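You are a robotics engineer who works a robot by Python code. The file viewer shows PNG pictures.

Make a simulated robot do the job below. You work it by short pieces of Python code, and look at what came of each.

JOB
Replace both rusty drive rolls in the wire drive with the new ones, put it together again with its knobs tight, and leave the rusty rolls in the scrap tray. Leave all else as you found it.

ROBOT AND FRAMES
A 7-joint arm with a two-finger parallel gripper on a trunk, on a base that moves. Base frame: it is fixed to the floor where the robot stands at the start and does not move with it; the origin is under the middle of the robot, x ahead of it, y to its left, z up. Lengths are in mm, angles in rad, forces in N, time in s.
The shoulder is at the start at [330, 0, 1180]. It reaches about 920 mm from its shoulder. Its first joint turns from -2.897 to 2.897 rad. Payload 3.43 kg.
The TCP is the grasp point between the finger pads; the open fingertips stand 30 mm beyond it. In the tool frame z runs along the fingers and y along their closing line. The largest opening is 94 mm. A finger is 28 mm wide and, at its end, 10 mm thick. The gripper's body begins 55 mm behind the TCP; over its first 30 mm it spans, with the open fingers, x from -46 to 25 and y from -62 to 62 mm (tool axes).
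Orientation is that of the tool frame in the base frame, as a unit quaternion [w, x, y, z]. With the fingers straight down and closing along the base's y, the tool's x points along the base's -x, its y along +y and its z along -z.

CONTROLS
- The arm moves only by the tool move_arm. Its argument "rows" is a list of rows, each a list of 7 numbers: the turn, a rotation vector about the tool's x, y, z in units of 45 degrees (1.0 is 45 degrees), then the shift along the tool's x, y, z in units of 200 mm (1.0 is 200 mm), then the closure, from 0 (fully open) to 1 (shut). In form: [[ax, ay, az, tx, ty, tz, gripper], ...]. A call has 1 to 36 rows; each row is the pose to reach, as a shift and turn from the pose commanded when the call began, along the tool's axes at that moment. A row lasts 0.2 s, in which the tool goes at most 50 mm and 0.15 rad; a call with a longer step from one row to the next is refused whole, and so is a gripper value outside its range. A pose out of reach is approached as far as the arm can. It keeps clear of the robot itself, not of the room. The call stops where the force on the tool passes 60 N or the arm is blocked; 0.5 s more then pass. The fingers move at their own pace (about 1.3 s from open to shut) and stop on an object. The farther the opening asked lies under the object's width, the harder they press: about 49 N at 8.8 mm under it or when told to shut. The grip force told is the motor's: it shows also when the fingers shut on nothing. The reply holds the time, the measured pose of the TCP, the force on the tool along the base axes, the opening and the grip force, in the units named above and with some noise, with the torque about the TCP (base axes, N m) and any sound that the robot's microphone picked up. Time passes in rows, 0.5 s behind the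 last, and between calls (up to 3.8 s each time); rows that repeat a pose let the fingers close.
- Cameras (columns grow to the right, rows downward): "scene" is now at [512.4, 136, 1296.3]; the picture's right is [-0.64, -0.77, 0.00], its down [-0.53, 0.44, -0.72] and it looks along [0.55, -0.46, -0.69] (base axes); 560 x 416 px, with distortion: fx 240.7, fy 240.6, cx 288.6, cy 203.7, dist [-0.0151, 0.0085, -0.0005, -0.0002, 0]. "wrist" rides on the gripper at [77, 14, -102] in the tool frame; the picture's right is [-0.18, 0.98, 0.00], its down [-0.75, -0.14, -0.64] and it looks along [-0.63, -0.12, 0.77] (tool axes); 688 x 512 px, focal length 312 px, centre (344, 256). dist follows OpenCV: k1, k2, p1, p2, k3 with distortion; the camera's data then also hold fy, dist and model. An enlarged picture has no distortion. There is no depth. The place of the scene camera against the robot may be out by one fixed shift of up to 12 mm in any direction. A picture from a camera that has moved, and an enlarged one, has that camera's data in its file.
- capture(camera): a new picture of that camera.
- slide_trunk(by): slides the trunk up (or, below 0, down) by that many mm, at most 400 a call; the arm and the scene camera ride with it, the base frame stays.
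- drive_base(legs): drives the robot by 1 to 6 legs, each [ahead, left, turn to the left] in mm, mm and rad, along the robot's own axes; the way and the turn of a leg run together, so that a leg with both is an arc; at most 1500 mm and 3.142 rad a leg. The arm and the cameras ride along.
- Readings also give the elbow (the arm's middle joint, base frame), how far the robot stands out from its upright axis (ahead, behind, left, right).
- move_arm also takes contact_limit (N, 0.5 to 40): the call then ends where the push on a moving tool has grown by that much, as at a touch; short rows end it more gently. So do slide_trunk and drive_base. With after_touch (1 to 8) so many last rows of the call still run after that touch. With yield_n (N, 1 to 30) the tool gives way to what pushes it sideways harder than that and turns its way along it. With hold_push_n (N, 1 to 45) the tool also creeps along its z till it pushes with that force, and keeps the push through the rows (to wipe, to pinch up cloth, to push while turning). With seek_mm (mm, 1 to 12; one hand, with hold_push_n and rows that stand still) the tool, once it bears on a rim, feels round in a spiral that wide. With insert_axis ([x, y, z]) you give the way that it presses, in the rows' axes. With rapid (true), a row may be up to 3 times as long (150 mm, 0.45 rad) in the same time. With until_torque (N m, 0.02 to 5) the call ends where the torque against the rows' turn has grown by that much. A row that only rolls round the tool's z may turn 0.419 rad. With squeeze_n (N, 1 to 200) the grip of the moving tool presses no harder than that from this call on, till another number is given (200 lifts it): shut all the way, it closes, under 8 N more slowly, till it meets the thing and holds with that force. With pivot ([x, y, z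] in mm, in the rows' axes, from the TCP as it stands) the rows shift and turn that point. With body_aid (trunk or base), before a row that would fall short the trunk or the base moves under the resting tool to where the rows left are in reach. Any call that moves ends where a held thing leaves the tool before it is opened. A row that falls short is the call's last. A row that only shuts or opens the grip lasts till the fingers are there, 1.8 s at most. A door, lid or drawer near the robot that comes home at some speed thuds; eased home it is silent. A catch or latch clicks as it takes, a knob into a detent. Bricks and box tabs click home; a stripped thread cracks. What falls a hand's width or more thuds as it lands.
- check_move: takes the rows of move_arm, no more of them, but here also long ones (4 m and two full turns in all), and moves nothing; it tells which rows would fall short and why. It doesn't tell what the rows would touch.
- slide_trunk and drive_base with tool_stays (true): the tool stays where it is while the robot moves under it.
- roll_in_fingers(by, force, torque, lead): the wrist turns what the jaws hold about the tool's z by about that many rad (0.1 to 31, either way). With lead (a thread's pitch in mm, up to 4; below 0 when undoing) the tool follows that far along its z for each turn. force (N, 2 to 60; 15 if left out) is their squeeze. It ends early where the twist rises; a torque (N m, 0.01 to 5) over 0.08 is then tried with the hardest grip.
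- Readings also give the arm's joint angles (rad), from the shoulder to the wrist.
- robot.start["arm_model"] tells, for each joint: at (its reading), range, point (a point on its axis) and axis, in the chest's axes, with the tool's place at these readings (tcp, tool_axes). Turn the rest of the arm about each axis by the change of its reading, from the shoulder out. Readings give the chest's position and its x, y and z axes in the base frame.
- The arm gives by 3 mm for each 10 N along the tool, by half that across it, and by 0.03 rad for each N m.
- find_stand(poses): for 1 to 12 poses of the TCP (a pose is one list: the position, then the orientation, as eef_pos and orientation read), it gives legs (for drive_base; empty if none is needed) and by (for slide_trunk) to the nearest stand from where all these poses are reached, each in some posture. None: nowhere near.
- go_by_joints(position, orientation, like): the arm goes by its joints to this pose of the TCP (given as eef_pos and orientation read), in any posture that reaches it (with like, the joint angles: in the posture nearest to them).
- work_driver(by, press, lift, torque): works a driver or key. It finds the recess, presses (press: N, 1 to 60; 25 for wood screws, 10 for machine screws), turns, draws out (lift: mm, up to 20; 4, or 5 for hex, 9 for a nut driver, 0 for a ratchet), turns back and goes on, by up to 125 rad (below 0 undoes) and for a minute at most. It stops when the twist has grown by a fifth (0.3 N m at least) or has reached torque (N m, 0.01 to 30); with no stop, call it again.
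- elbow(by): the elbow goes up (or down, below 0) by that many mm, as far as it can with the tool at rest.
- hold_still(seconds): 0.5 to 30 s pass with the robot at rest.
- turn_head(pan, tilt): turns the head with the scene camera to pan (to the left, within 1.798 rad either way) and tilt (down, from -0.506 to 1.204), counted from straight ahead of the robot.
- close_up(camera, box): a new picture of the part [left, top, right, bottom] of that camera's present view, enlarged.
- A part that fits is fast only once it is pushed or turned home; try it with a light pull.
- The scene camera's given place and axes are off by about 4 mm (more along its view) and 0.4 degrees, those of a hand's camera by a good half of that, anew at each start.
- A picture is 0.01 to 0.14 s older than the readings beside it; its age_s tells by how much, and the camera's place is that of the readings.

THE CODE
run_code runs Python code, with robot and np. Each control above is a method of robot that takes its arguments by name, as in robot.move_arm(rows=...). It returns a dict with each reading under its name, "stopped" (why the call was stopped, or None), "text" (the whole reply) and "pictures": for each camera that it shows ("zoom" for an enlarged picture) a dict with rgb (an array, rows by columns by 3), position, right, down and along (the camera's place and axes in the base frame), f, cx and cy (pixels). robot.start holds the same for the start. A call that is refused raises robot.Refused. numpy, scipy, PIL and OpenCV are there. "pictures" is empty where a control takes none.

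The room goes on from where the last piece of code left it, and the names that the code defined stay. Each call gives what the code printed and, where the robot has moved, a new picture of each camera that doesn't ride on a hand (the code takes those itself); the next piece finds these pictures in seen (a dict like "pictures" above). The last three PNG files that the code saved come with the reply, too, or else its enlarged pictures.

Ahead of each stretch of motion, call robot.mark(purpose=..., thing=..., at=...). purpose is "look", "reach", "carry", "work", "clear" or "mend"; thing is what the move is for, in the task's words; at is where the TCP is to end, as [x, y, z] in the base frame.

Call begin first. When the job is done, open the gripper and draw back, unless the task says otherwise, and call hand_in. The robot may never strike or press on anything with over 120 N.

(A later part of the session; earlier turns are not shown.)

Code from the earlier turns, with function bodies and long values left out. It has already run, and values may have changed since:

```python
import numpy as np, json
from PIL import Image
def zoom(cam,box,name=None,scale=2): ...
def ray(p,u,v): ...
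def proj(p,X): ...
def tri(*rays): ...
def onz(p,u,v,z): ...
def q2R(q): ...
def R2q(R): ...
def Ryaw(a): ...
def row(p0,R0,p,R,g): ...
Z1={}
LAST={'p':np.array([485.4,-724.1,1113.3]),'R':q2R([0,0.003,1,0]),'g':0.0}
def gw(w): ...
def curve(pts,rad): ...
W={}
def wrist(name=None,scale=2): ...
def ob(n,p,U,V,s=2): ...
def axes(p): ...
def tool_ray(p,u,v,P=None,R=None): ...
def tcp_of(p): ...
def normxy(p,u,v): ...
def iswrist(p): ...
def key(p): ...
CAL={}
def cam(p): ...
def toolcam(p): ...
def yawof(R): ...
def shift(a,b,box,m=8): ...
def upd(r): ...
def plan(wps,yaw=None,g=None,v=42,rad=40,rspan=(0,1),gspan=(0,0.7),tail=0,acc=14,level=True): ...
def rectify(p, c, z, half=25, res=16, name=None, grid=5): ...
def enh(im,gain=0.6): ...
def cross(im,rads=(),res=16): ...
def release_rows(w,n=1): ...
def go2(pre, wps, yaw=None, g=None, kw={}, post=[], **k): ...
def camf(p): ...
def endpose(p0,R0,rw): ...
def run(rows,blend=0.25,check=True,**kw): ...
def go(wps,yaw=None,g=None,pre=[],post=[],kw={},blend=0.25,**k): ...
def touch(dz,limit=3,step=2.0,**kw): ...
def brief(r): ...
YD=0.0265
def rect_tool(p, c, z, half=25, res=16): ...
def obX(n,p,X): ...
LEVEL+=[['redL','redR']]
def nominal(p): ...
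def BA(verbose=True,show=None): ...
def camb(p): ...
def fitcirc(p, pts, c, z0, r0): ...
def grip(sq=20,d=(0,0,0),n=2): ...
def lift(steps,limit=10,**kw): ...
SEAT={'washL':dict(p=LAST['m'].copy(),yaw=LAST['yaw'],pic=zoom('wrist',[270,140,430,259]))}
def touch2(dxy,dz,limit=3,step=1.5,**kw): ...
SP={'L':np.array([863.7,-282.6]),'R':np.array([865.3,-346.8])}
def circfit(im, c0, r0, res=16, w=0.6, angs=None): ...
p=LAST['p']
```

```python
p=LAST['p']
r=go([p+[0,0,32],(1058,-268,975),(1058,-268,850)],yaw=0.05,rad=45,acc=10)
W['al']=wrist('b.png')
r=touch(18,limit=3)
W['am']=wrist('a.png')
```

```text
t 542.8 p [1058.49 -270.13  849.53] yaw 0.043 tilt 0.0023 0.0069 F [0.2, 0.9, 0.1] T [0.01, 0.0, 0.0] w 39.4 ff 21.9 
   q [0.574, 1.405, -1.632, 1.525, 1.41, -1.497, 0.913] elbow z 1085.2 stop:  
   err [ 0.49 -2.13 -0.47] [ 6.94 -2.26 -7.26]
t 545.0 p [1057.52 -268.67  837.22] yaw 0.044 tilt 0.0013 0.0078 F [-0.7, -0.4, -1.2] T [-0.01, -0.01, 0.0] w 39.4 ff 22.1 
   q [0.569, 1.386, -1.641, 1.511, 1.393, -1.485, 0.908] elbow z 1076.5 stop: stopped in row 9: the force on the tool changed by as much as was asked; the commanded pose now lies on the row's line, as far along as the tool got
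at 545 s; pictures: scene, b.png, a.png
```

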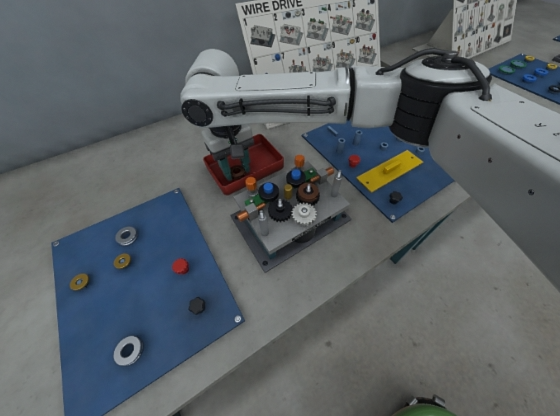

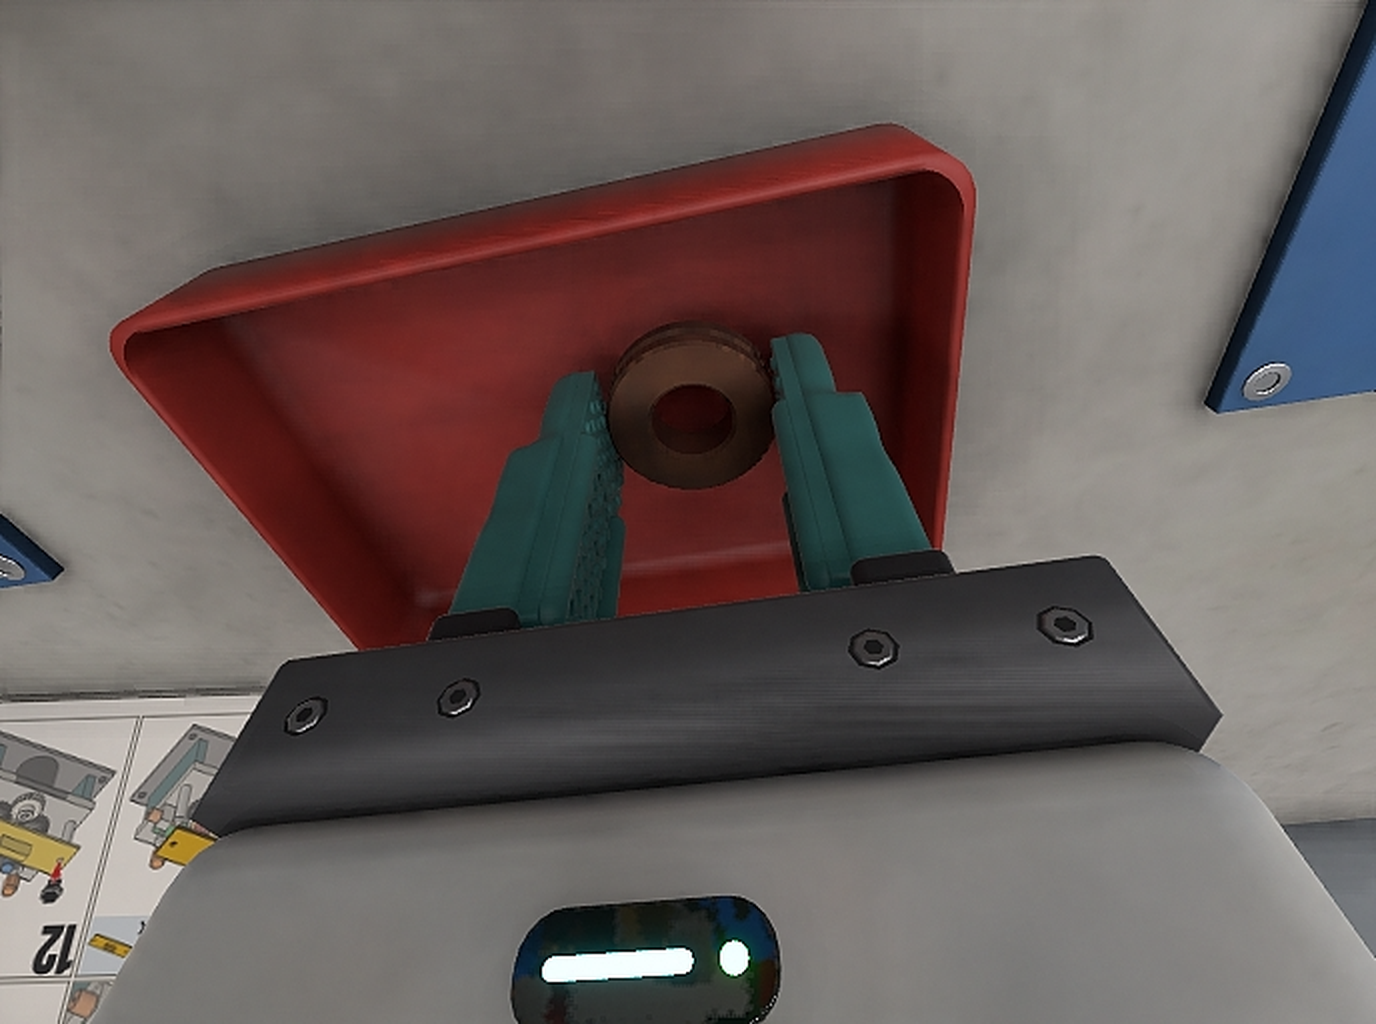

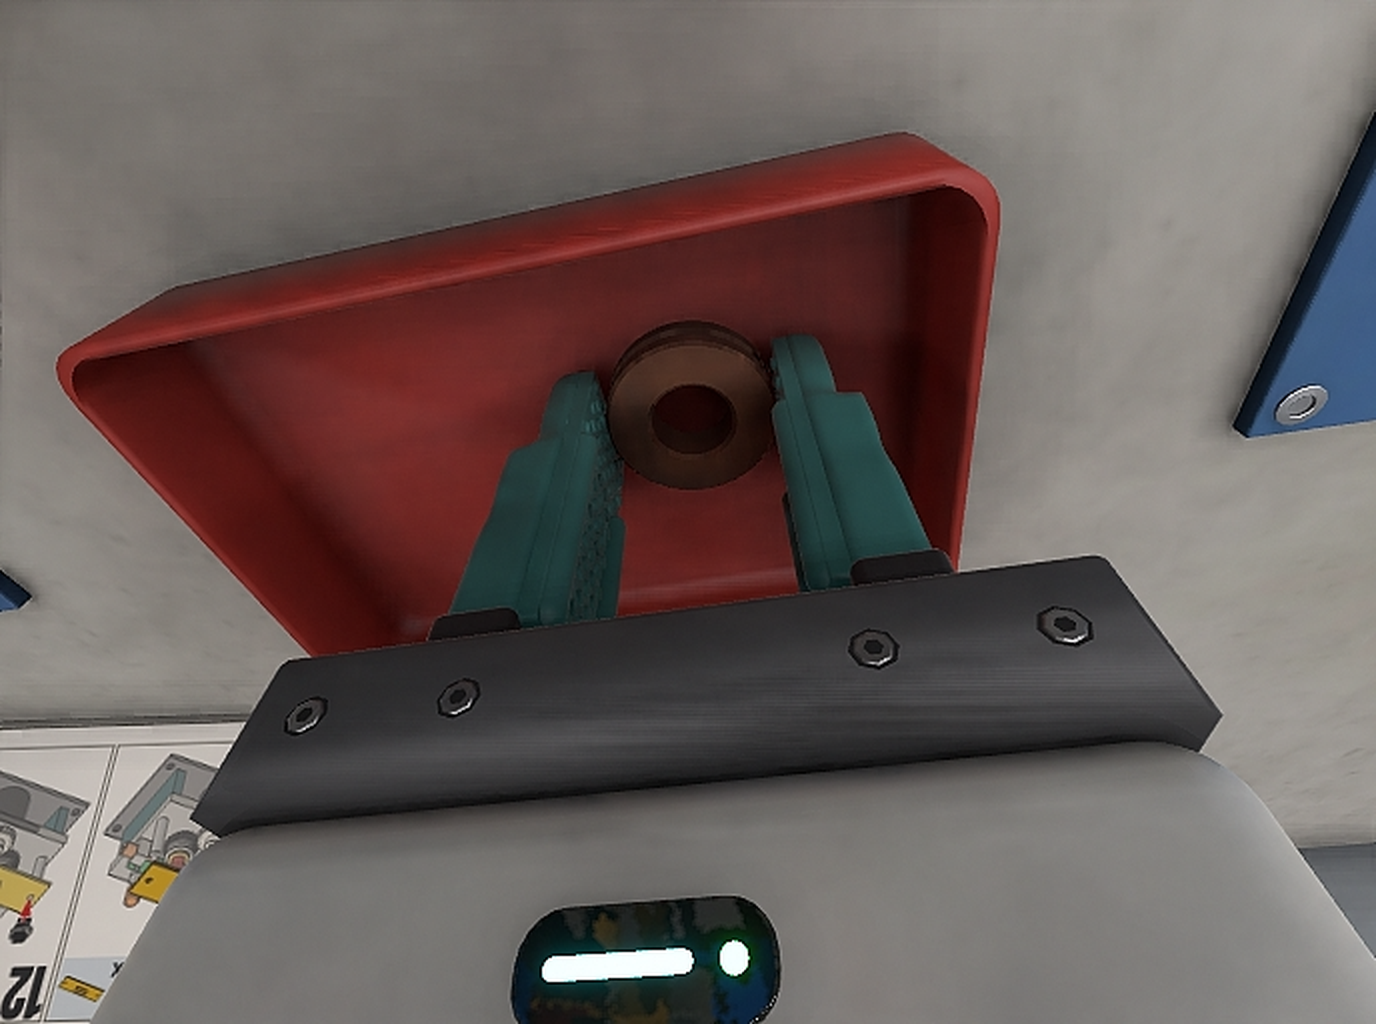

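```python
k=SP['R']
robot.mark(purpose='reach',thing='right rusty roll',at=[k[0],k[1],913])
p=LAST['p']
r=go([p+[0,0,145],(k[0],k[1],982),(k[0],k[1],938)],yaw=YD+0.04,pre=release_rows(48),rspan=(0.1,0.85),rad=45,acc=8)
W['an_k']=zoom('wrist',[255,110,445,251]); W['an_l']=zoom('wrist',[400,70,600,219],'b.png')
Image.fromarray(cross(enh(rectify(camf(W['an_k']),k,892,24)),[19.3,10.2])).save('a.png')
```

```text
t 549.1 p [ 867.64 -346.46  938.92] yaw 0.070 tilt -0.0005 -0.0047 F [-0.5, 0.2, 0.1] T [0.01, -0.02, 0.01] w 48.3 ff 0.1 
   q [1.086, 1.48, -1.536, 2.33, 1.529, -1.663, 1.166] elbow z 1118.5 stop:  
   err [2.34 0.34 0.92] [-4.73  0.51  3.87]
at 549 s; pictures: scene, b.png, a.png
```

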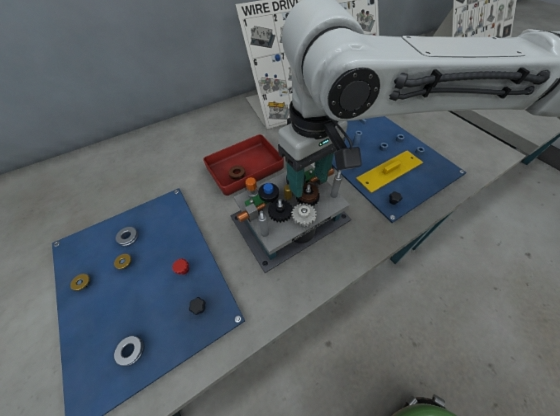

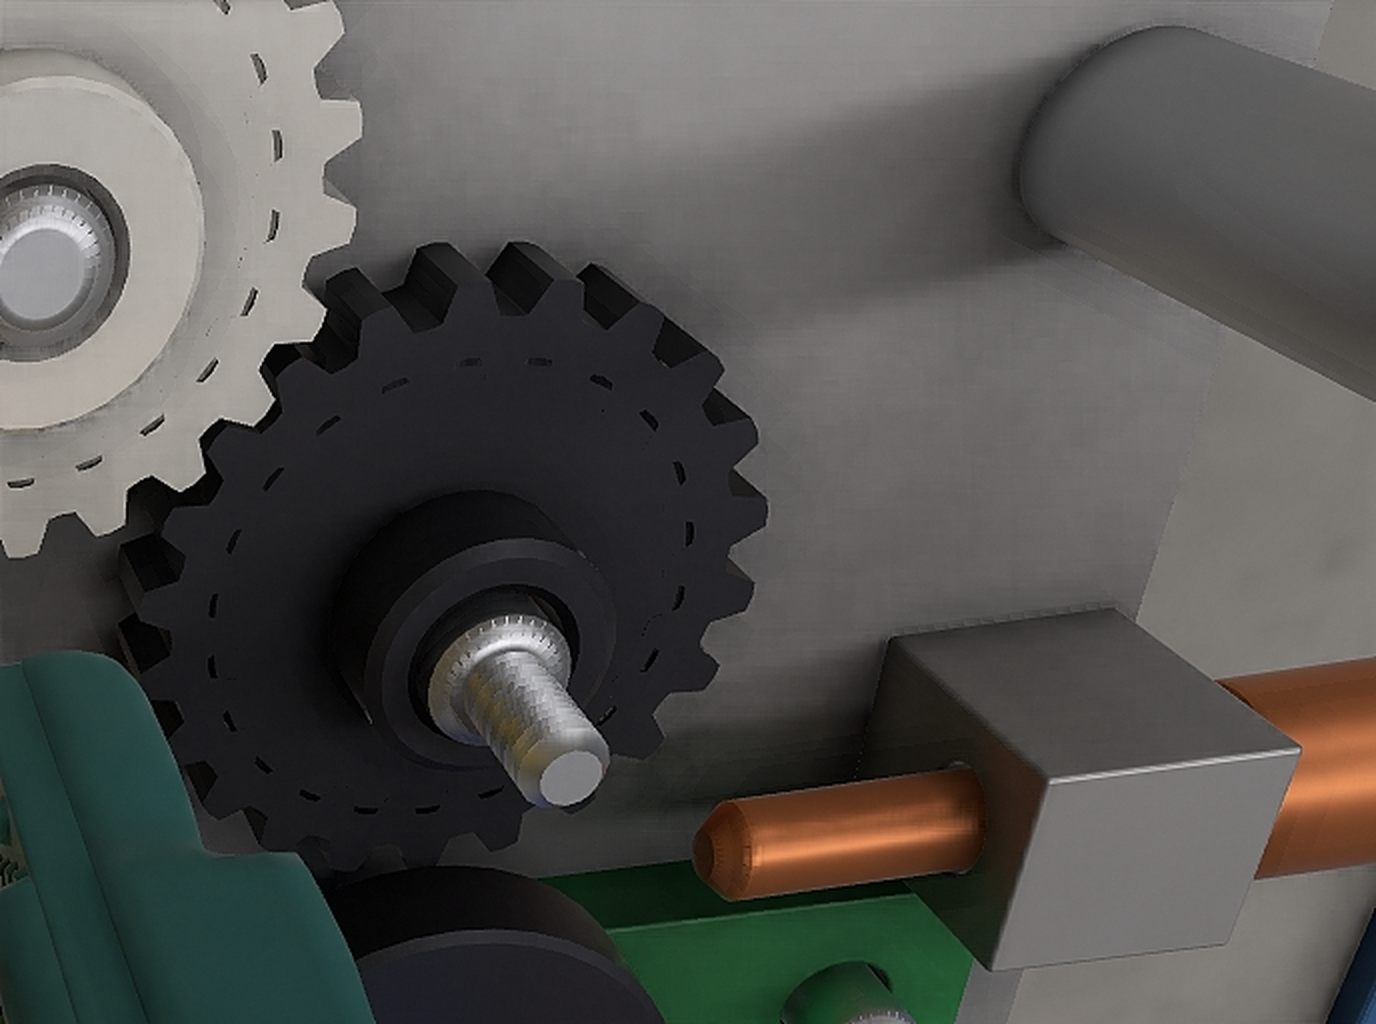

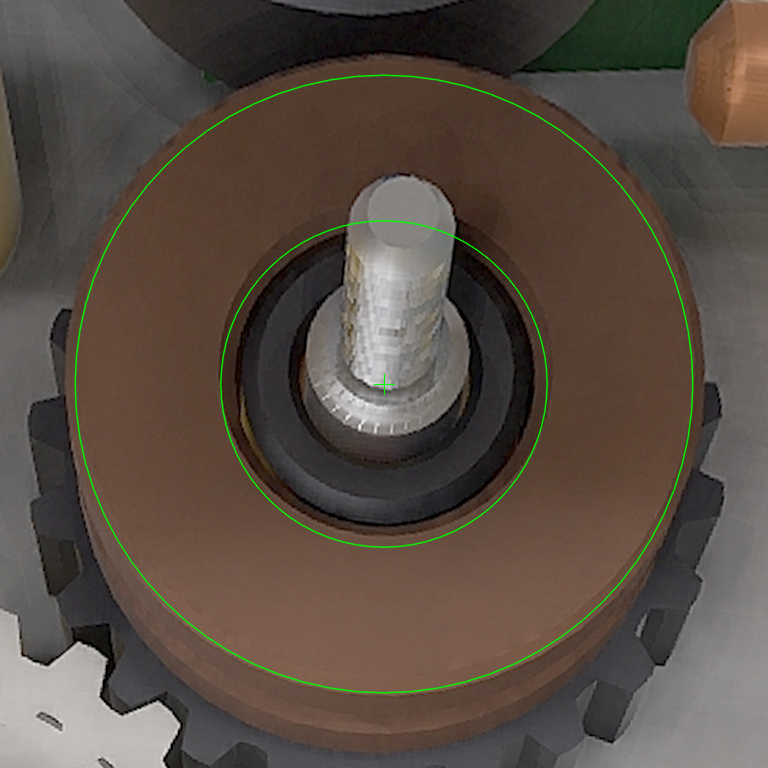

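```python
ob('spinL',W['an_l'],571,778); ob('motor',W['an_l'],38,274)
r=go([(865.2,-346.9,928),(865.2,-346.9,913.0)],yaw=YD+0.04,v=4.8,acc=4,rad=5,kw=dict(contact_limit=3))
W['ao_k']=zoom('wrist',[255,140,445,281])
im=rect_tool(W['ao_k'],(0,0),21,24)
Image.fromarray(cross(enh(im),[19.3,10.2])).save('a.png')
```

```text
t 550.9 p [ 866.07 -347.09  913.18] yaw 0.070 tilt -0.0016 -0.0045 F [0.6, -1.2, 0.4] T [0.01, -0.02, 0.0] w 48.3 ff 0.1 
   q [1.093, 1.442, -1.595, 2.332, 1.459, -1.648, 1.162] elbow z 1099.3 stop:  
   err [ 0.87 -0.19  0.18] [-4.5   1.62  3.72]
at 551 s; pictures: scene, a.png
```

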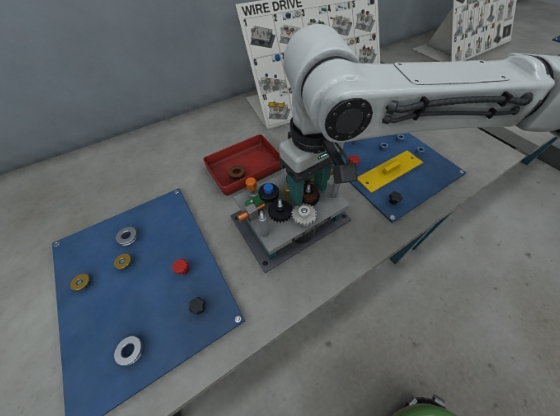

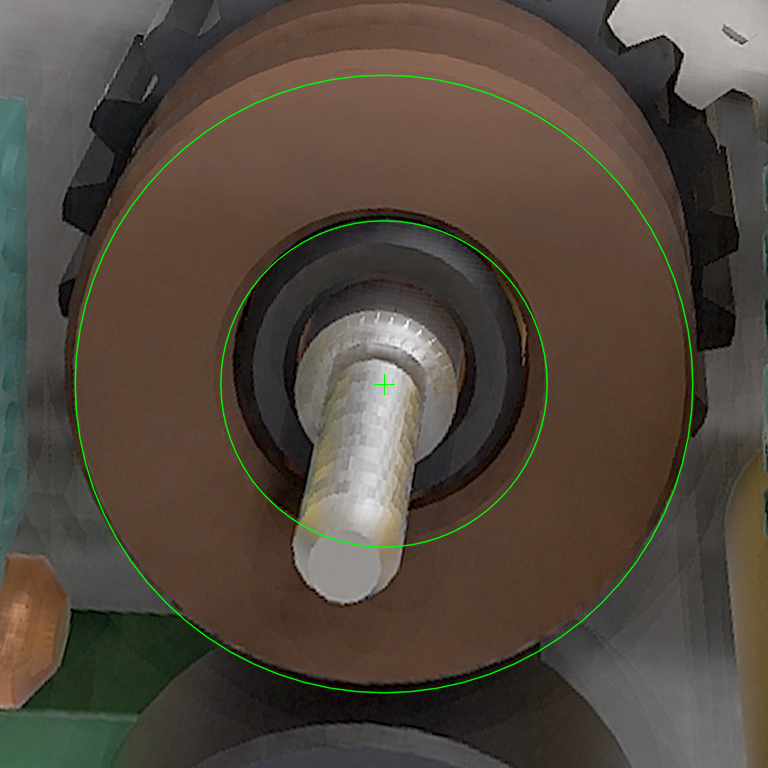

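```python
r=grip(25,(0,-0.3,0),n=3)
SEAT['rollR']=dict(p=LAST['m'].copy(),yaw=LAST['yaw'],pic=zoom('wrist',[255,140,445,281]))
robot.mark(purpose='carry',thing='right rusty roll',at=[1090,-324,837])
r=lift([2,5,9,14,19,24,29,34])
W['ap_k']=zoom('wrist',[255,110,445,251],'a.png')
Z1['ap']=zoom('scene',[250,160,343,229],'b.png')
```

```text
t 552.3 p [ 865.32 -347.32  913.05] yaw 0.070 tilt -0.0034 -0.0049 F [-0.1, 0.5, 0.5] T [-0.01, 0.0, -0.02] w 39.2 ff 22.8 
   q [1.094, 1.44, -1.597, 2.33, 1.459, -1.648, 1.159] elbow z 1095.5 stop:  {'mean force': [-0.2, 0.33, 0.47]}
   err [-0.1  -0.07  0.01] [-3.81  3.02  2.27]
t 554.5 p [ 865.54 -347.01  945.59] yaw 0.071 tilt -0.0030 -0.0037 F [0.3, 0.4, -0.1] T [0.04, 0.05, 0.0] w 39.2 ff 23.3 
   q [1.086, 1.497, -1.508, 2.334, 1.562, -1.67, 1.171] elbow z 1121.9 stop:  
   err [ 0.15  0.26 -1.46] [-1.65  1.83  2.76]
at 554 s; pictures: scene, a.png, b.png
```

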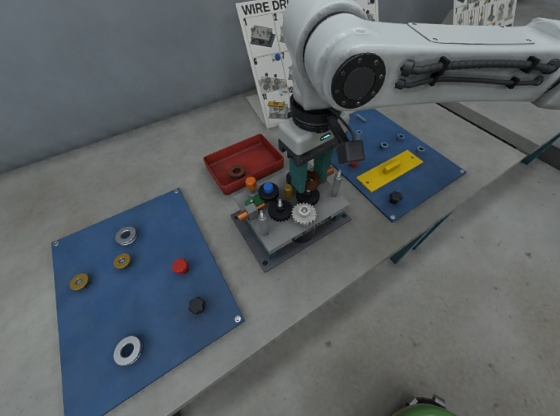

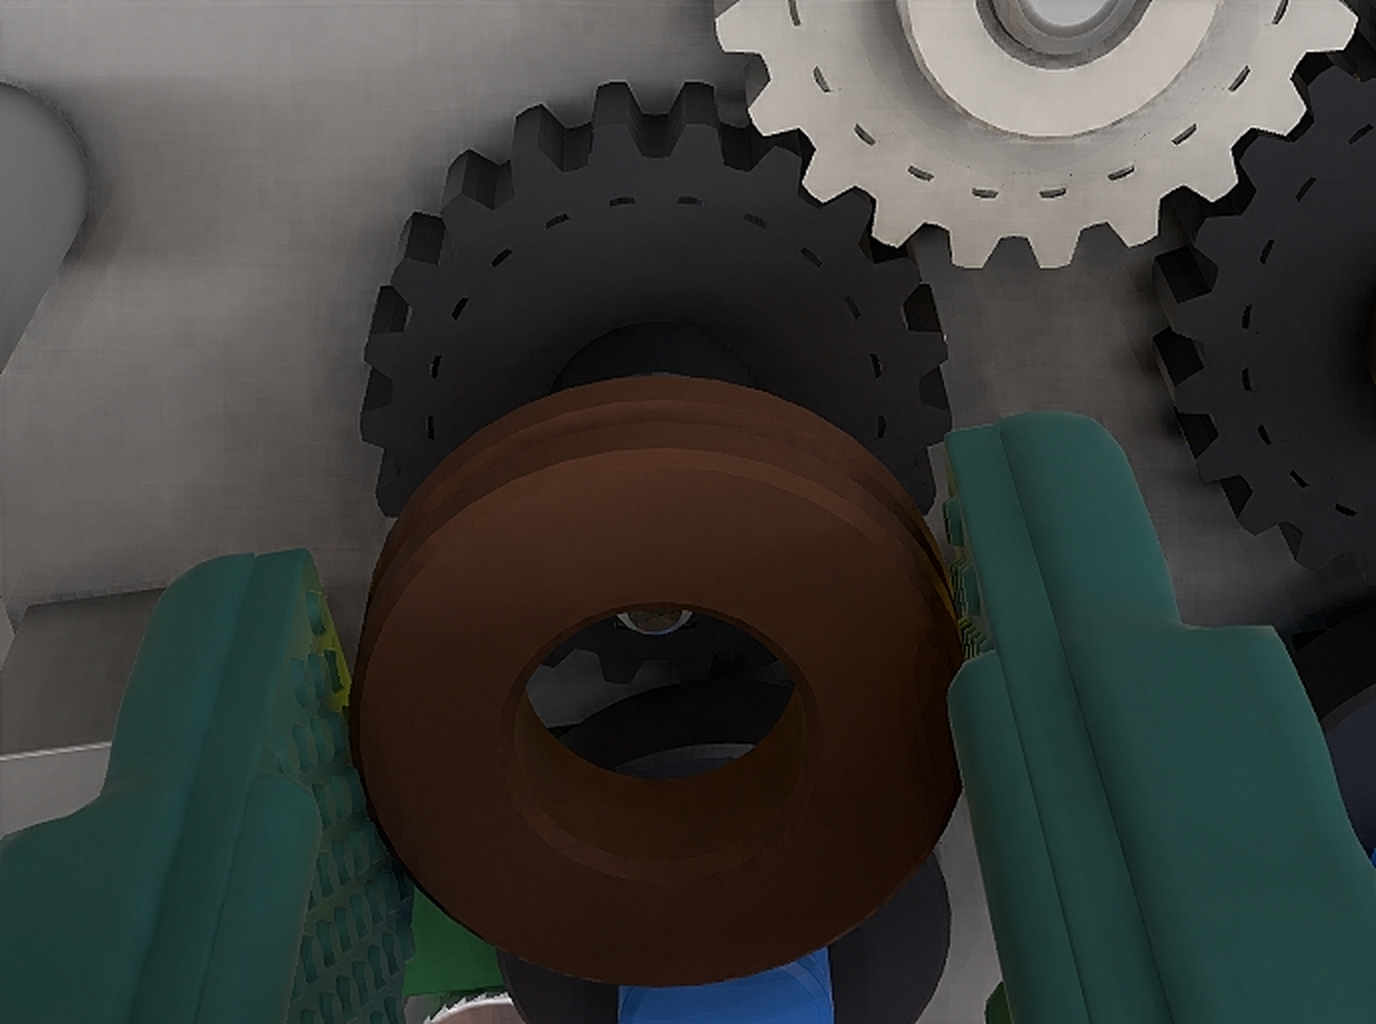

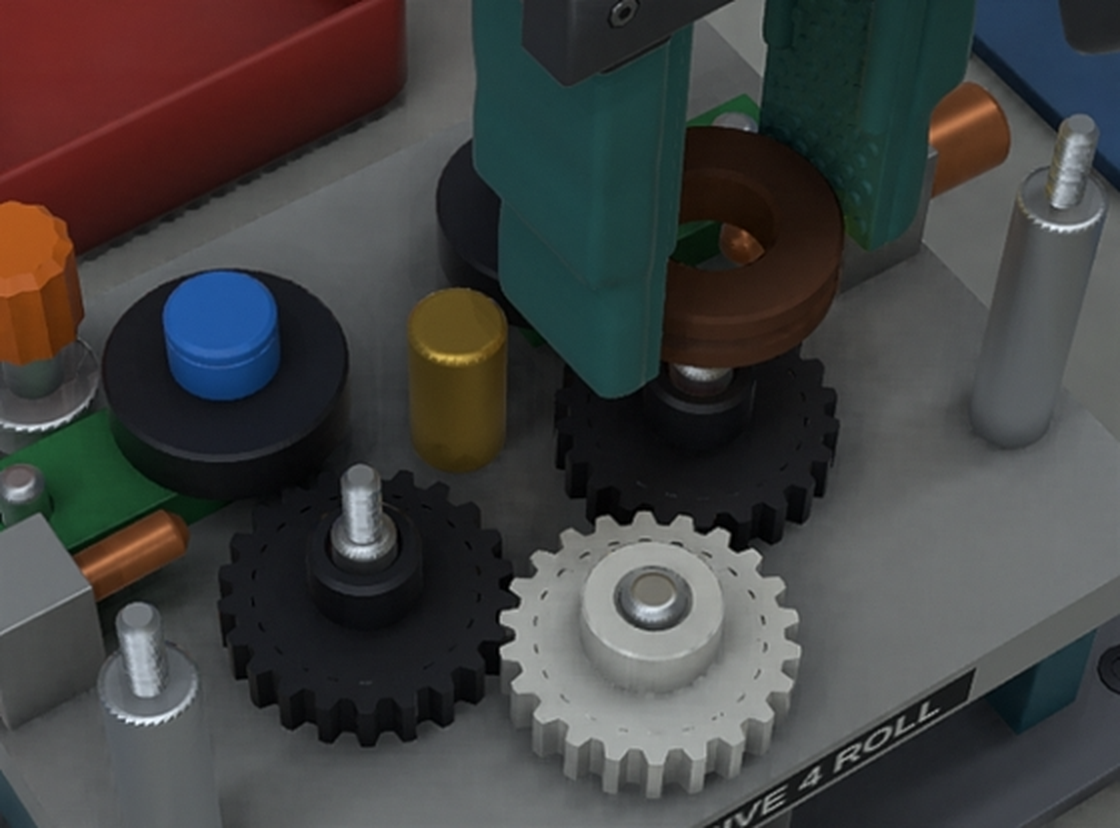

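```python
ob('spinL',Z1['ap'],360,476); ob('motor',Z1['ap'],652,589); ob('studL',Z1['ap'],139,615); ob('studR',Z1['ap'],1078,126)
p=LAST['p']
r=go([p+[0,0,32],(1090,-324,975),(1090,-324,848)],yaw=0.05,rad=45,acc=10)
r=touch(16,limit=3)
W['aq']=wrist('a.png')
```

```text
t 557.5 p [1090.87 -322.92  848.63] yaw 0.054 tilt 0.0033 -0.0031 F [-0.4, -0.1, -1.1] T [-0.01, -0.01, -0.03] w 39.2 ff 22.5 
   q [0.579, 1.403, -1.609, 1.358, 1.408, -1.497, 0.73] elbow z 1082.2 stop:  
   err [0.87 1.08 0.63] [-3.07 -3.26  3.97]
t 559.7 p [1090.95 -324.56  836.24] yaw 0.054 tilt 0.0028 -0.0028 F [-1.2, 0.6, 0.0] T [0.01, -0.05, 0.02] w 39.2 ff 23.3 
   q [0.576, 1.384, -1.614, 1.34, 1.393, -1.485, 0.719] elbow z 1077.7 stop: stopped in row 8: the force on the tool changed by as much as was asked; the commanded pose now lies on the row's line, as far along as the tool got
at 560 s; pictures: scene, a.png
```

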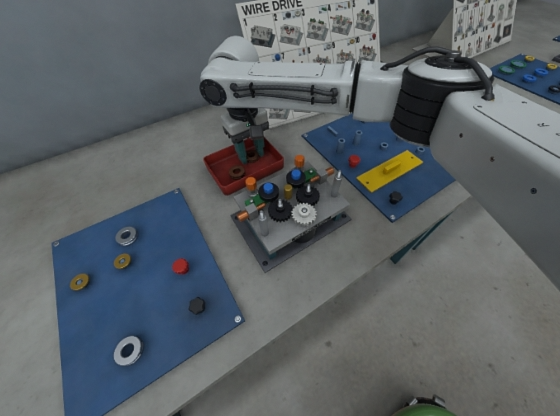

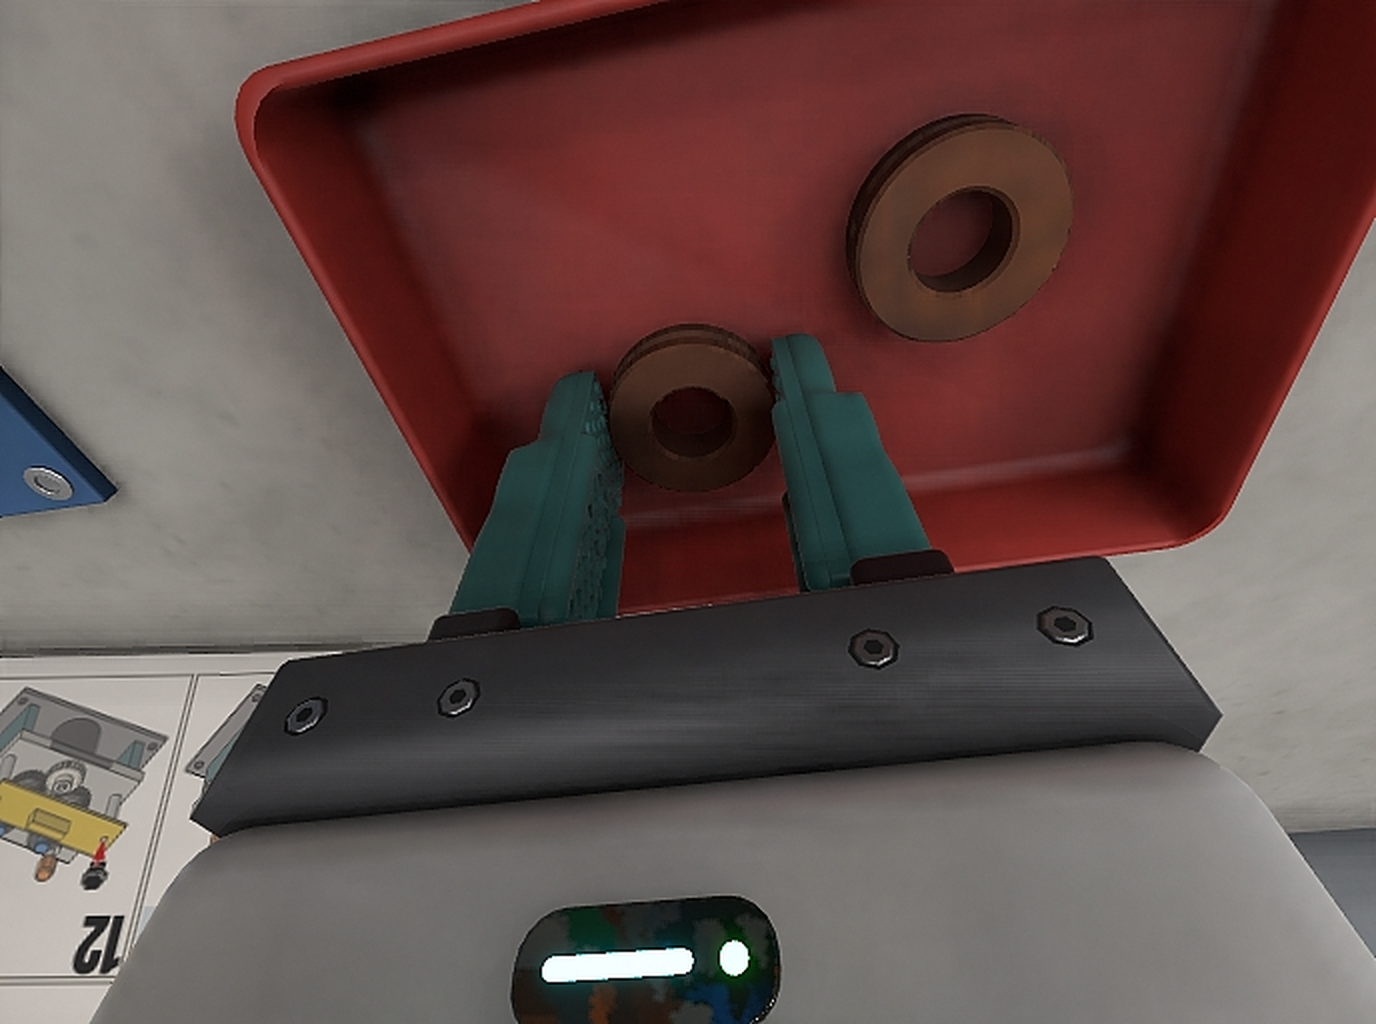

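```python
ob('peg2',W['w_m'],1127,711); ob('roll2',W['w_m'],385,422); obX('peg1',W['aa_k'],CAL['X']['peg1']+[0,-0.15,0]); ob('peg2',W['aa'],448,392)
LEVEL+=[['spinL','spinR']]
BA(False,show=['spinL','spinR','studL','studR','roll1','roll2','redL','redR','peg1','peg2','motor'])
k=CAL['X']['roll2']
robot.mark(purpose='reach',thing='first new roll',at=[k[0],k[1],839])
p=LAST['p']
r=go([p+[0,0,90],(k[0],k[1],925),(k[0],k[1],866)],yaw=0.0,g=gw(52),gspan=(0.2,0.6),pre=release_rows(48),rad=45,acc=8)
W['ar_k']=zoom('wrist',[255,110,445,251])
im=rectify(camf(W['ar_k']),k,817.8,24); print(circfit(im,(0,0),10.2,w=1.2))
Image.fromarray(cross(im,[19.3,10.2])).save('a.png')
```

```text
cost 194 n 539 wc [-1.17  0.87  0.39  0.18  2.1   3.54] +- [0.15 0.19 0.45 1.03 0.99 0.89] 
sc [ 1.69 -1.21 -2.74 -5.69 -3.79 -4.7 ] sh [-1.97 -2.38  5.61] fg [13.66  0.78]
motor [ 832.06 -315.91  891.75] [0.28 0.23 0.65]
peg1 [954.16  92.42 816.05] [0.54 0.53 0.63]
peg2 [956.07  17.39 816.07] [0.45 0.48 0.59]
redL [ 863.46 -282.66  921.25] [0.34 0.25 0.61]
redR [ 865.   -346.72  921.18] [0.36 0.25 0.63]
roll1 [795.07  37.33 817.46] [0.49 0.52 0.66]
roll2 [1011.57    1.16  817.42] [0.58 0.52 0.65]
spinL [ 863.29 -282.82  908.51] [0.4 0.3 0.7]
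spinR [ 865.14 -346.97  908.49] [0.42 0.4  0.73]
studL [ 838.24 -235.58  940.26] [0.29 0.3  0.49]
studR [ 842.25 -395.41  940.4 ] [0.29 0.31 0.51]
[('guard BL', [-4.3, -1.0]), ('blueL', [-3.5, 1.4]), ('orL', [1.3, 4.7]), ('pinR', [0.9, -3.6]), ('guard FL', [-3.9, 1.0]), ('orL', [-1.5, -4.3])]
t 563.8 p [1011.7     2.01  866.93] yaw -0.002 tilt 0.0008 0.0002 F [0.6, -0.5, 0.4] T [0.0, 0.0, 0.03] w 51.5 ff 0.0 
   q [0.037, 1.405, -1.566, 1.344, 1.408, -1.538, 1.307] elbow z 1088.8 stop:  
   err [0.14 0.85 0.93] [ 0.21 -0.82 -2.22]
[-0.12 -0.49  9.32  0.01]
at 564 s; pictures: scene, a.png
```

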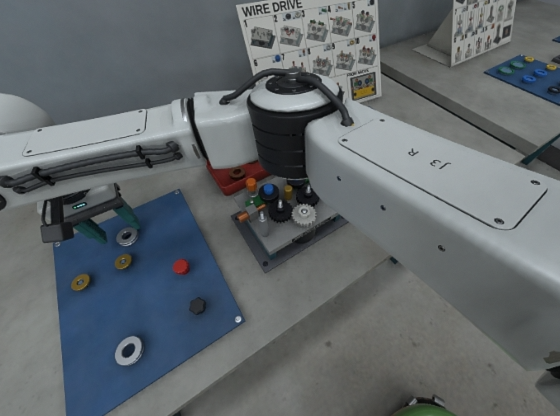

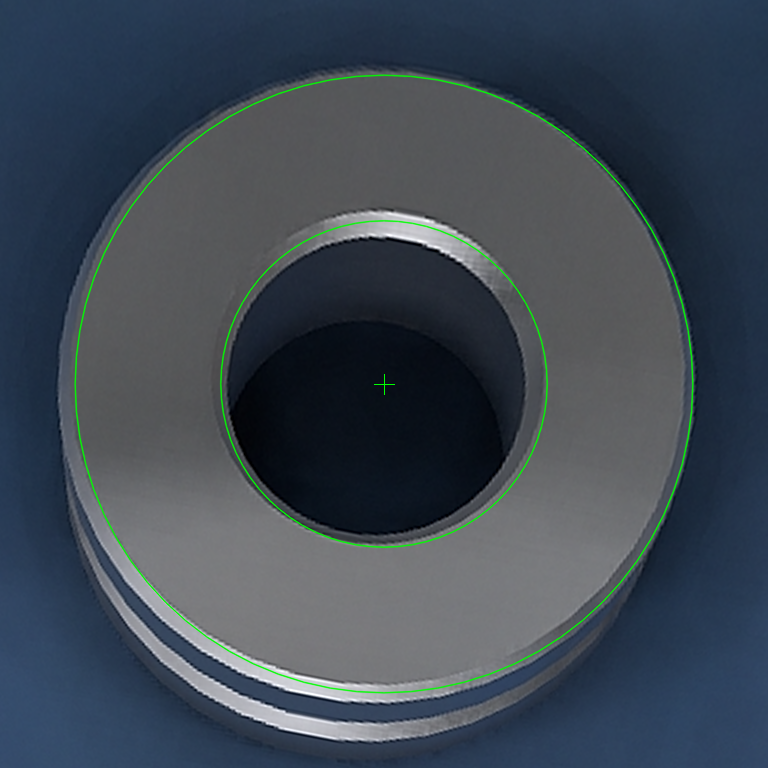

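```python
r=go([(1012.1,1.2,855),(1012.1,1.2,838.4)],yaw=0.0,g=gw(48),v=5,acc=4,rad=5,kw=dict(contact_limit=3))
W['as_k']=zoom('wrist',[255,140,445,281])
im=rect_tool(W['as_k'],(0,0),21,24); print(circfit(im,(0.5,0),9.3,w=1.2))
Image.fromarray(cross(im,[19.3,10.2])).save('a.png')
```

```text
t 565.7 p [1012.31    1.28  839.06] yaw -0.004 tilt -0.0001 0.0016 F [0.4, 0.5, -0.5] T [0.0, 0.03, 0.01] w 47.7 ff 0.0 
   q [0.026, 1.363, -1.583, 1.312, 1.374, -1.504, 1.292] elbow z 1073.6 stop:  
   err [0.21 0.08 0.66] [ 1.61  0.13 -3.72]
[ 1.51 -0.26  9.28  0.02]
at 566 s; pictures: scene, a.png
```

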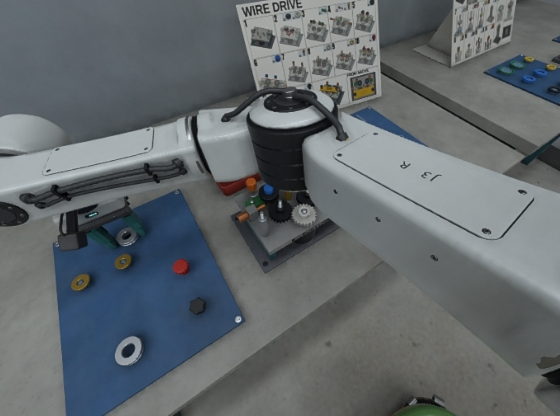

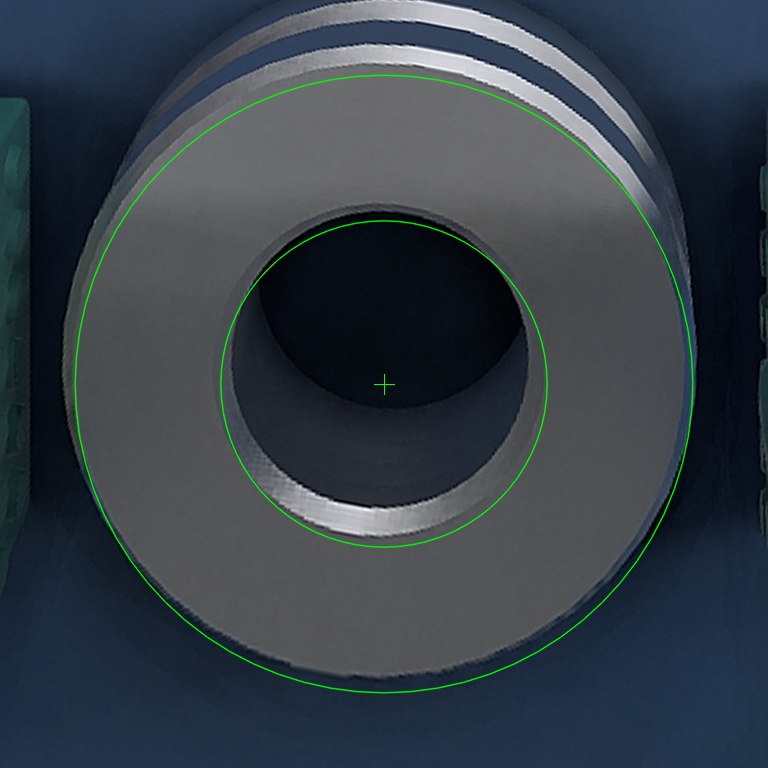

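```python
r=grip(25,(-0.3,-0.3,0),n=3)
robot.mark(purpose='carry',thing='first new roll',at=[865.5,-347,913])
p=LAST['p']; k=np.array([865.6,-346.9])
r=go([p+[0,0,155],(k[0],k[1],995),(k[0],k[1],947)],yaw=YD+0.04,rad=45,acc=8)
W['at_k']=zoom('wrist',[255,140,445,281])
im=rect_tool(W['at_k'],(0,0),21,24); c=circfit(im,(1.3,0),9.3,w=1.2); print(c)
Image.fromarray(np.hstack([cross(im,[19.3,10.2]),cross(enh(rect_tool(W['at_k'],(0,0),LAST['m'][2]-908.5,24)),[2.0])])).save('a.png')
```

```text
t 567.2 p [1012.09    1.19  839.15] yaw -0.004 tilt -0.0013 0.0015 F [-0.9, 0.0, -0.2] T [-0.01, 0.0, -0.01] w 39.2 ff 22.4 
   q [0.028, 1.363, -1.581, 1.312, 1.374, -1.506, 1.292] elbow z 1074.9 stop:  {'mean force': [-0.05, 0.09, 0.15]}
   err [0.24 0.27 0.58] [ 1.1   1.32 -2.93]
t 571.2 p [ 866.54 -345.66  945.77] yaw 0.062 tilt -0.0018 0.0004 F [0.0, 0.0, -0.8] T [0.03, -0.03, -0.01] w 39.2 ff 21.2 
   q [1.087, 1.494, -1.522, 2.335, 1.55, -1.66, 1.178] elbow z 1128.8 stop:  
   err [ 0.94  1.24 -1.23] [ 0.37  1.76 -4.65]
[1.02 0.16 9.3  0.02]
at 571 s; pictures: scene, a.png
```

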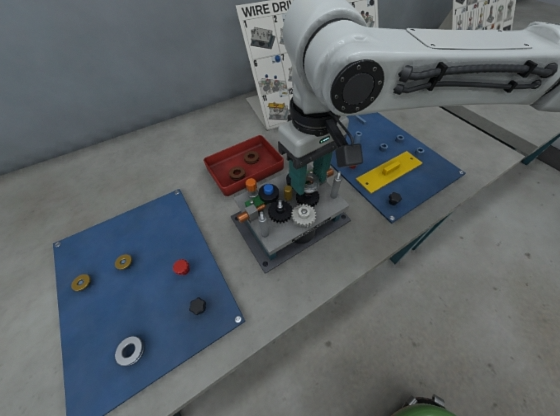

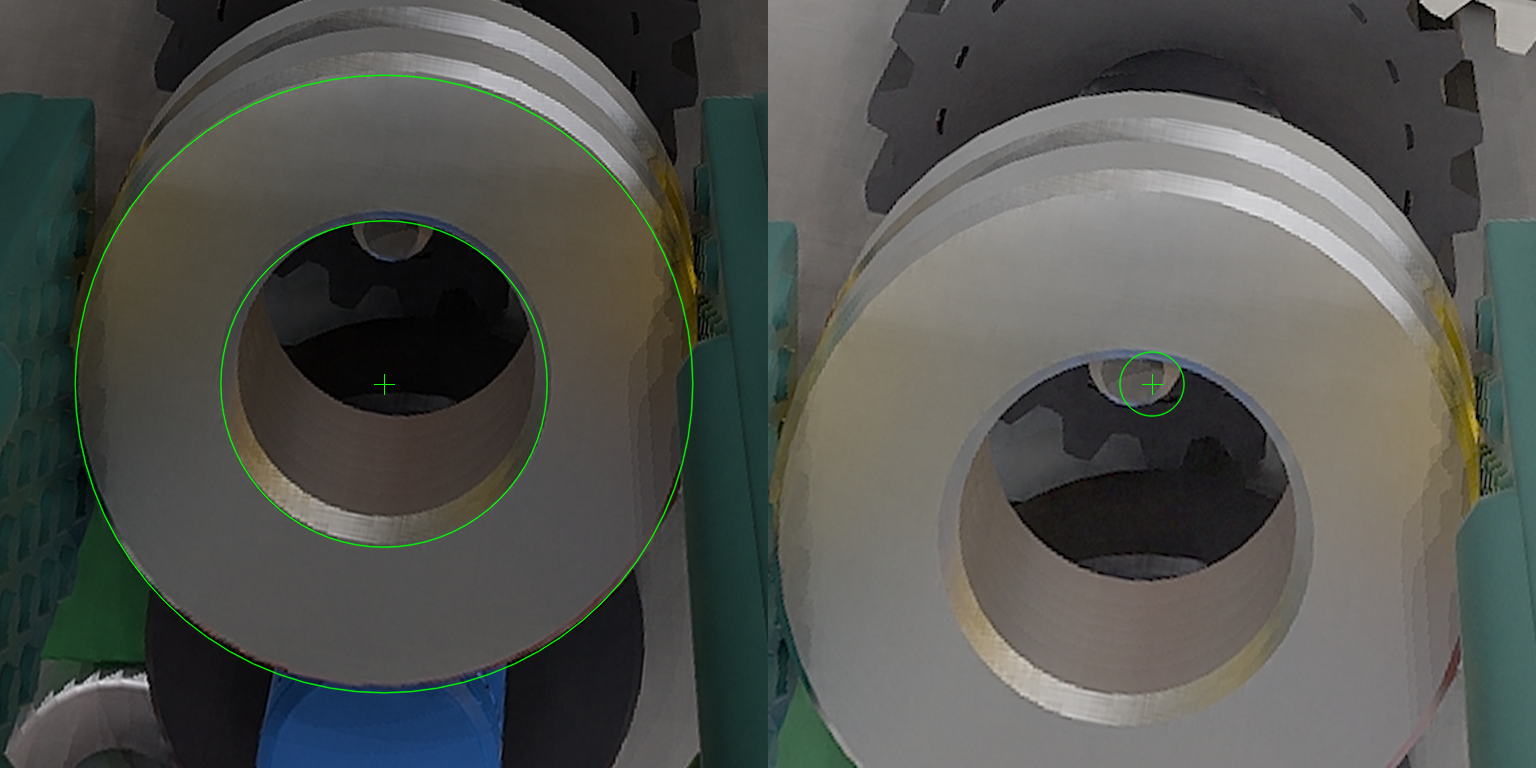

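```python
r=go([(865.6,-347.2,940),(865.6,-347.2,927.5)],yaw=YD+0.04,v=5,acc=4,rad=5,kw=dict(contact_limit=3))
W['au_k']=zoom('wrist',[255,140,445,281])
im=rect_tool(W['au_k'],(0,0),LAST['m'][2]-908.5,16); print(circfit(im,(0.4,0),2.0,w=0.8))
Image.fromarray(cross(enh(im),[2.0])).save('a.png')
im=rect_tool(SEAT['rollR']['pic'],(0,0),913.1-908.5,16);print(circfit(im,(0.4,0),2.0,w=0.8)); Image.fromarray(cross(enh(im),[2.0])).save('b.png')
```

```text
t 572.5 p [ 865.25 -346.98  927.8 ] yaw 0.060 tilt -0.0014 -0.0000 F [-0.8, 0.3, -0.8] T [0.01, -0.03, -0.02] w 39.2 ff 21.3 
   q [1.094, 1.466, -1.566, 2.335, 1.499, -1.648, 1.171] elbow z 1115.2 stop:  
   err [-0.35  0.22  0.3 ] [-0.04  1.42 -6.06]
[0.31 0.18 1.99 0.02]
[-0.31  0.45  2.01  0.02]
at 573 s; pictures: scene, a.png, b.png
```

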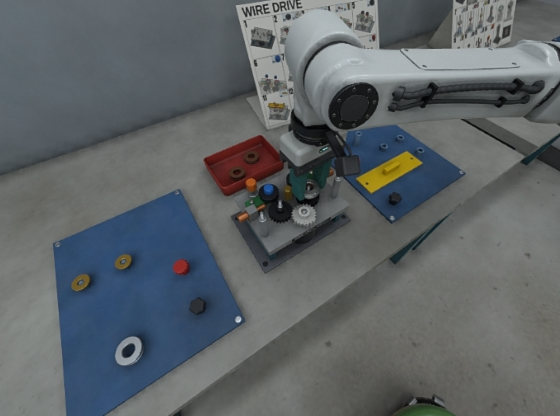

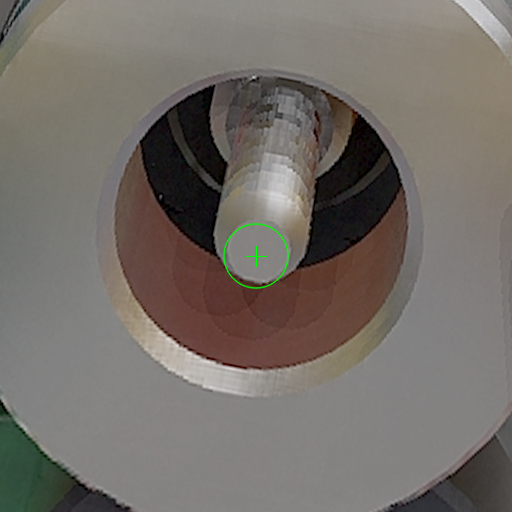

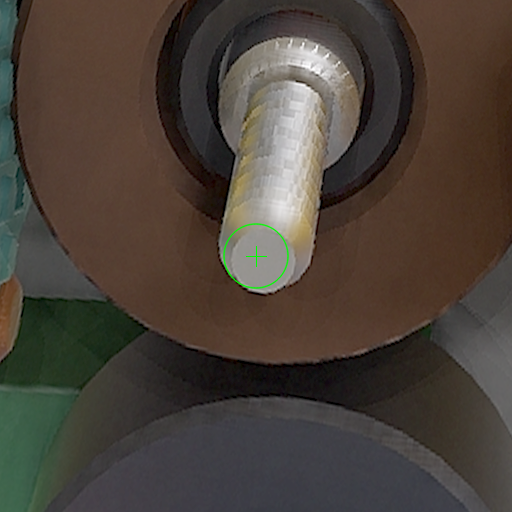

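```python
r=touch2((0,0),19,limit=6,step=1.6)
W['av_k']=zoom('wrist',[255,140,445,281])
Image.fromarray(np.hstack([cross(enh(rect_tool(W['av_k'],(0,0),21,24)),[10.2]),cross(enh(rect_tool(SEAT['rollR']['pic'],(0,0),21,24)),[10.2])])).save('a.png')
```

```text
t 575.6 p [ 865.24 -346.57  913.05] yaw 0.061 tilt -0.0023 -0.0005 F [0.5, 0.2, -1.2] T [0.0, 0.02, -0.01] w 39.2 ff 21.9 
   q [1.094, 1.442, -1.602, 2.33, 1.456, -1.637, 1.168] elbow z 1102.3 stop: stopped in row 12: the force on the tool changed by as much as was asked; the commanded pose now lies on the row's line, as far along as the tool got
at 576 s; pictures: scene, a.png
```

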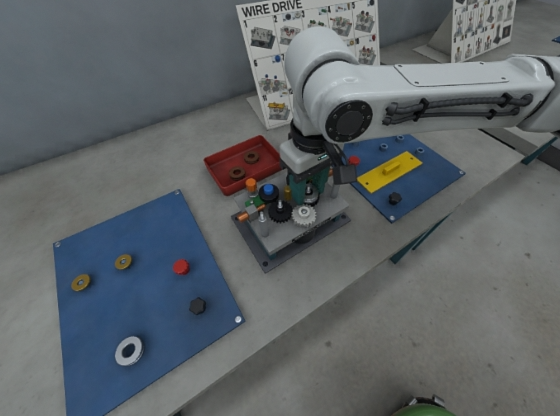

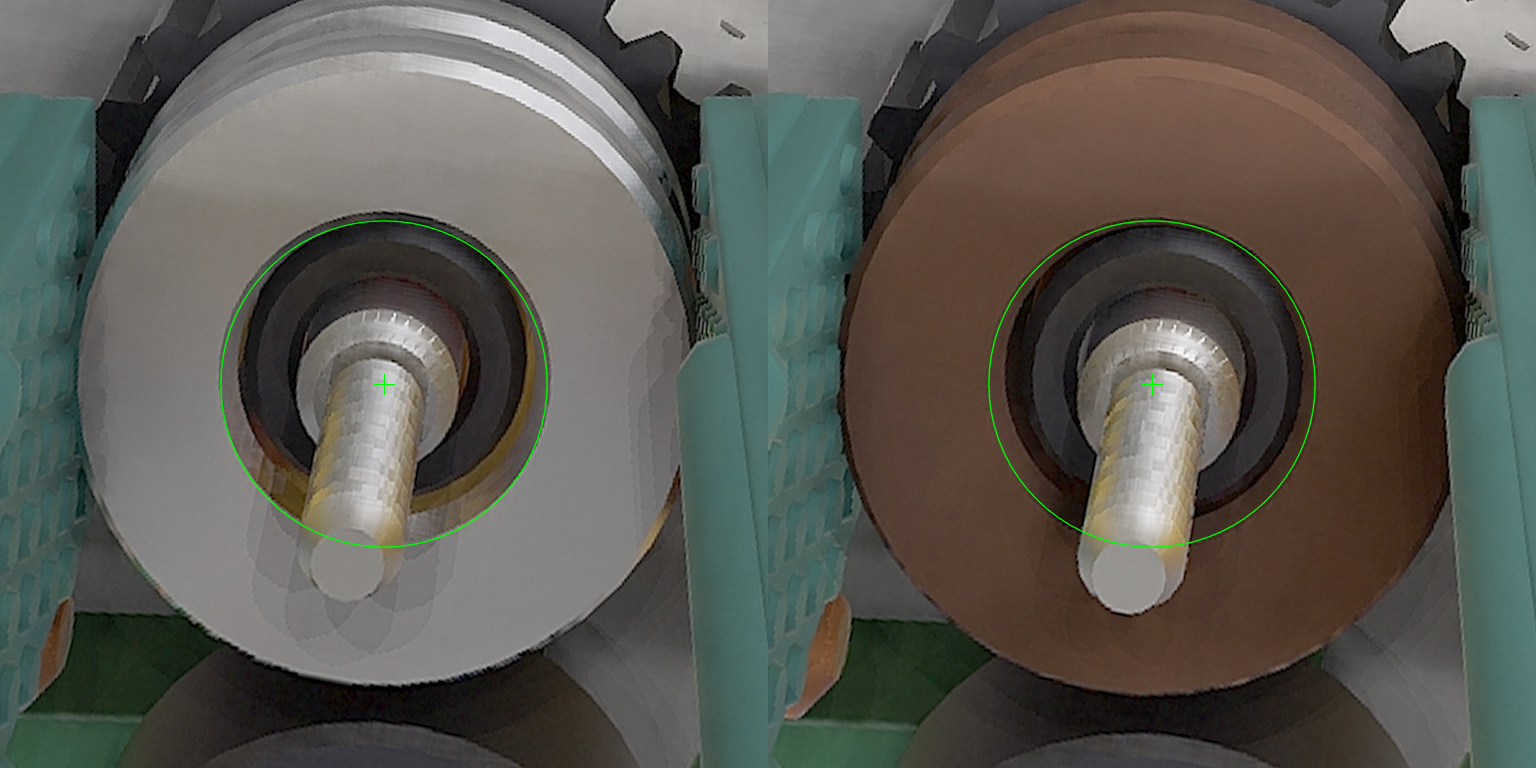

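```python
k=CAL['X']['roll1']+[0.4,0.2,0]
robot.mark(purpose='reach',thing='second new roll',at=[k[0],k[1],839])
p=LAST['p']
r=go([p+[0,0,85],(k[0],k[1],995),(k[0],k[1],866)],yaw=0.0,g=gw(52),gspan=(0.25,0.6),pre=release_rows(47),rad=45,acc=8)
W['aw_k']=zoom('wrist',[255,110,445,251])
im=rectify(camf(W['aw_k']),k,817.8,24); c=circfit(im,(0,0),9.3,w=1.2); print(c)
Image.fromarray(cross(im,[19.3,10.2])).save('a.png')
Z1['aw']=zoom('scene',[250,160,343,229],'b.png')
```

```text
t 580.3 p [793.28  36.44 864.78] yaw 0.010 tilt -0.0001 -0.0026 F [-0.4, 0.6, 0.0] T [0.0, -0.01, 0.0] w 51.2 ff 0.0 
   q [0.075, 1.456, -1.719, 2.042, 1.401, -1.496, 1.967] elbow z 1103.3 stop:  
   err [-2.19 -1.1  -1.22] [-2.6   0.13  9.51]
[-1.07  0.89  9.26  0.02]
at 580 s; pictures: scene, a.png, b.png
```

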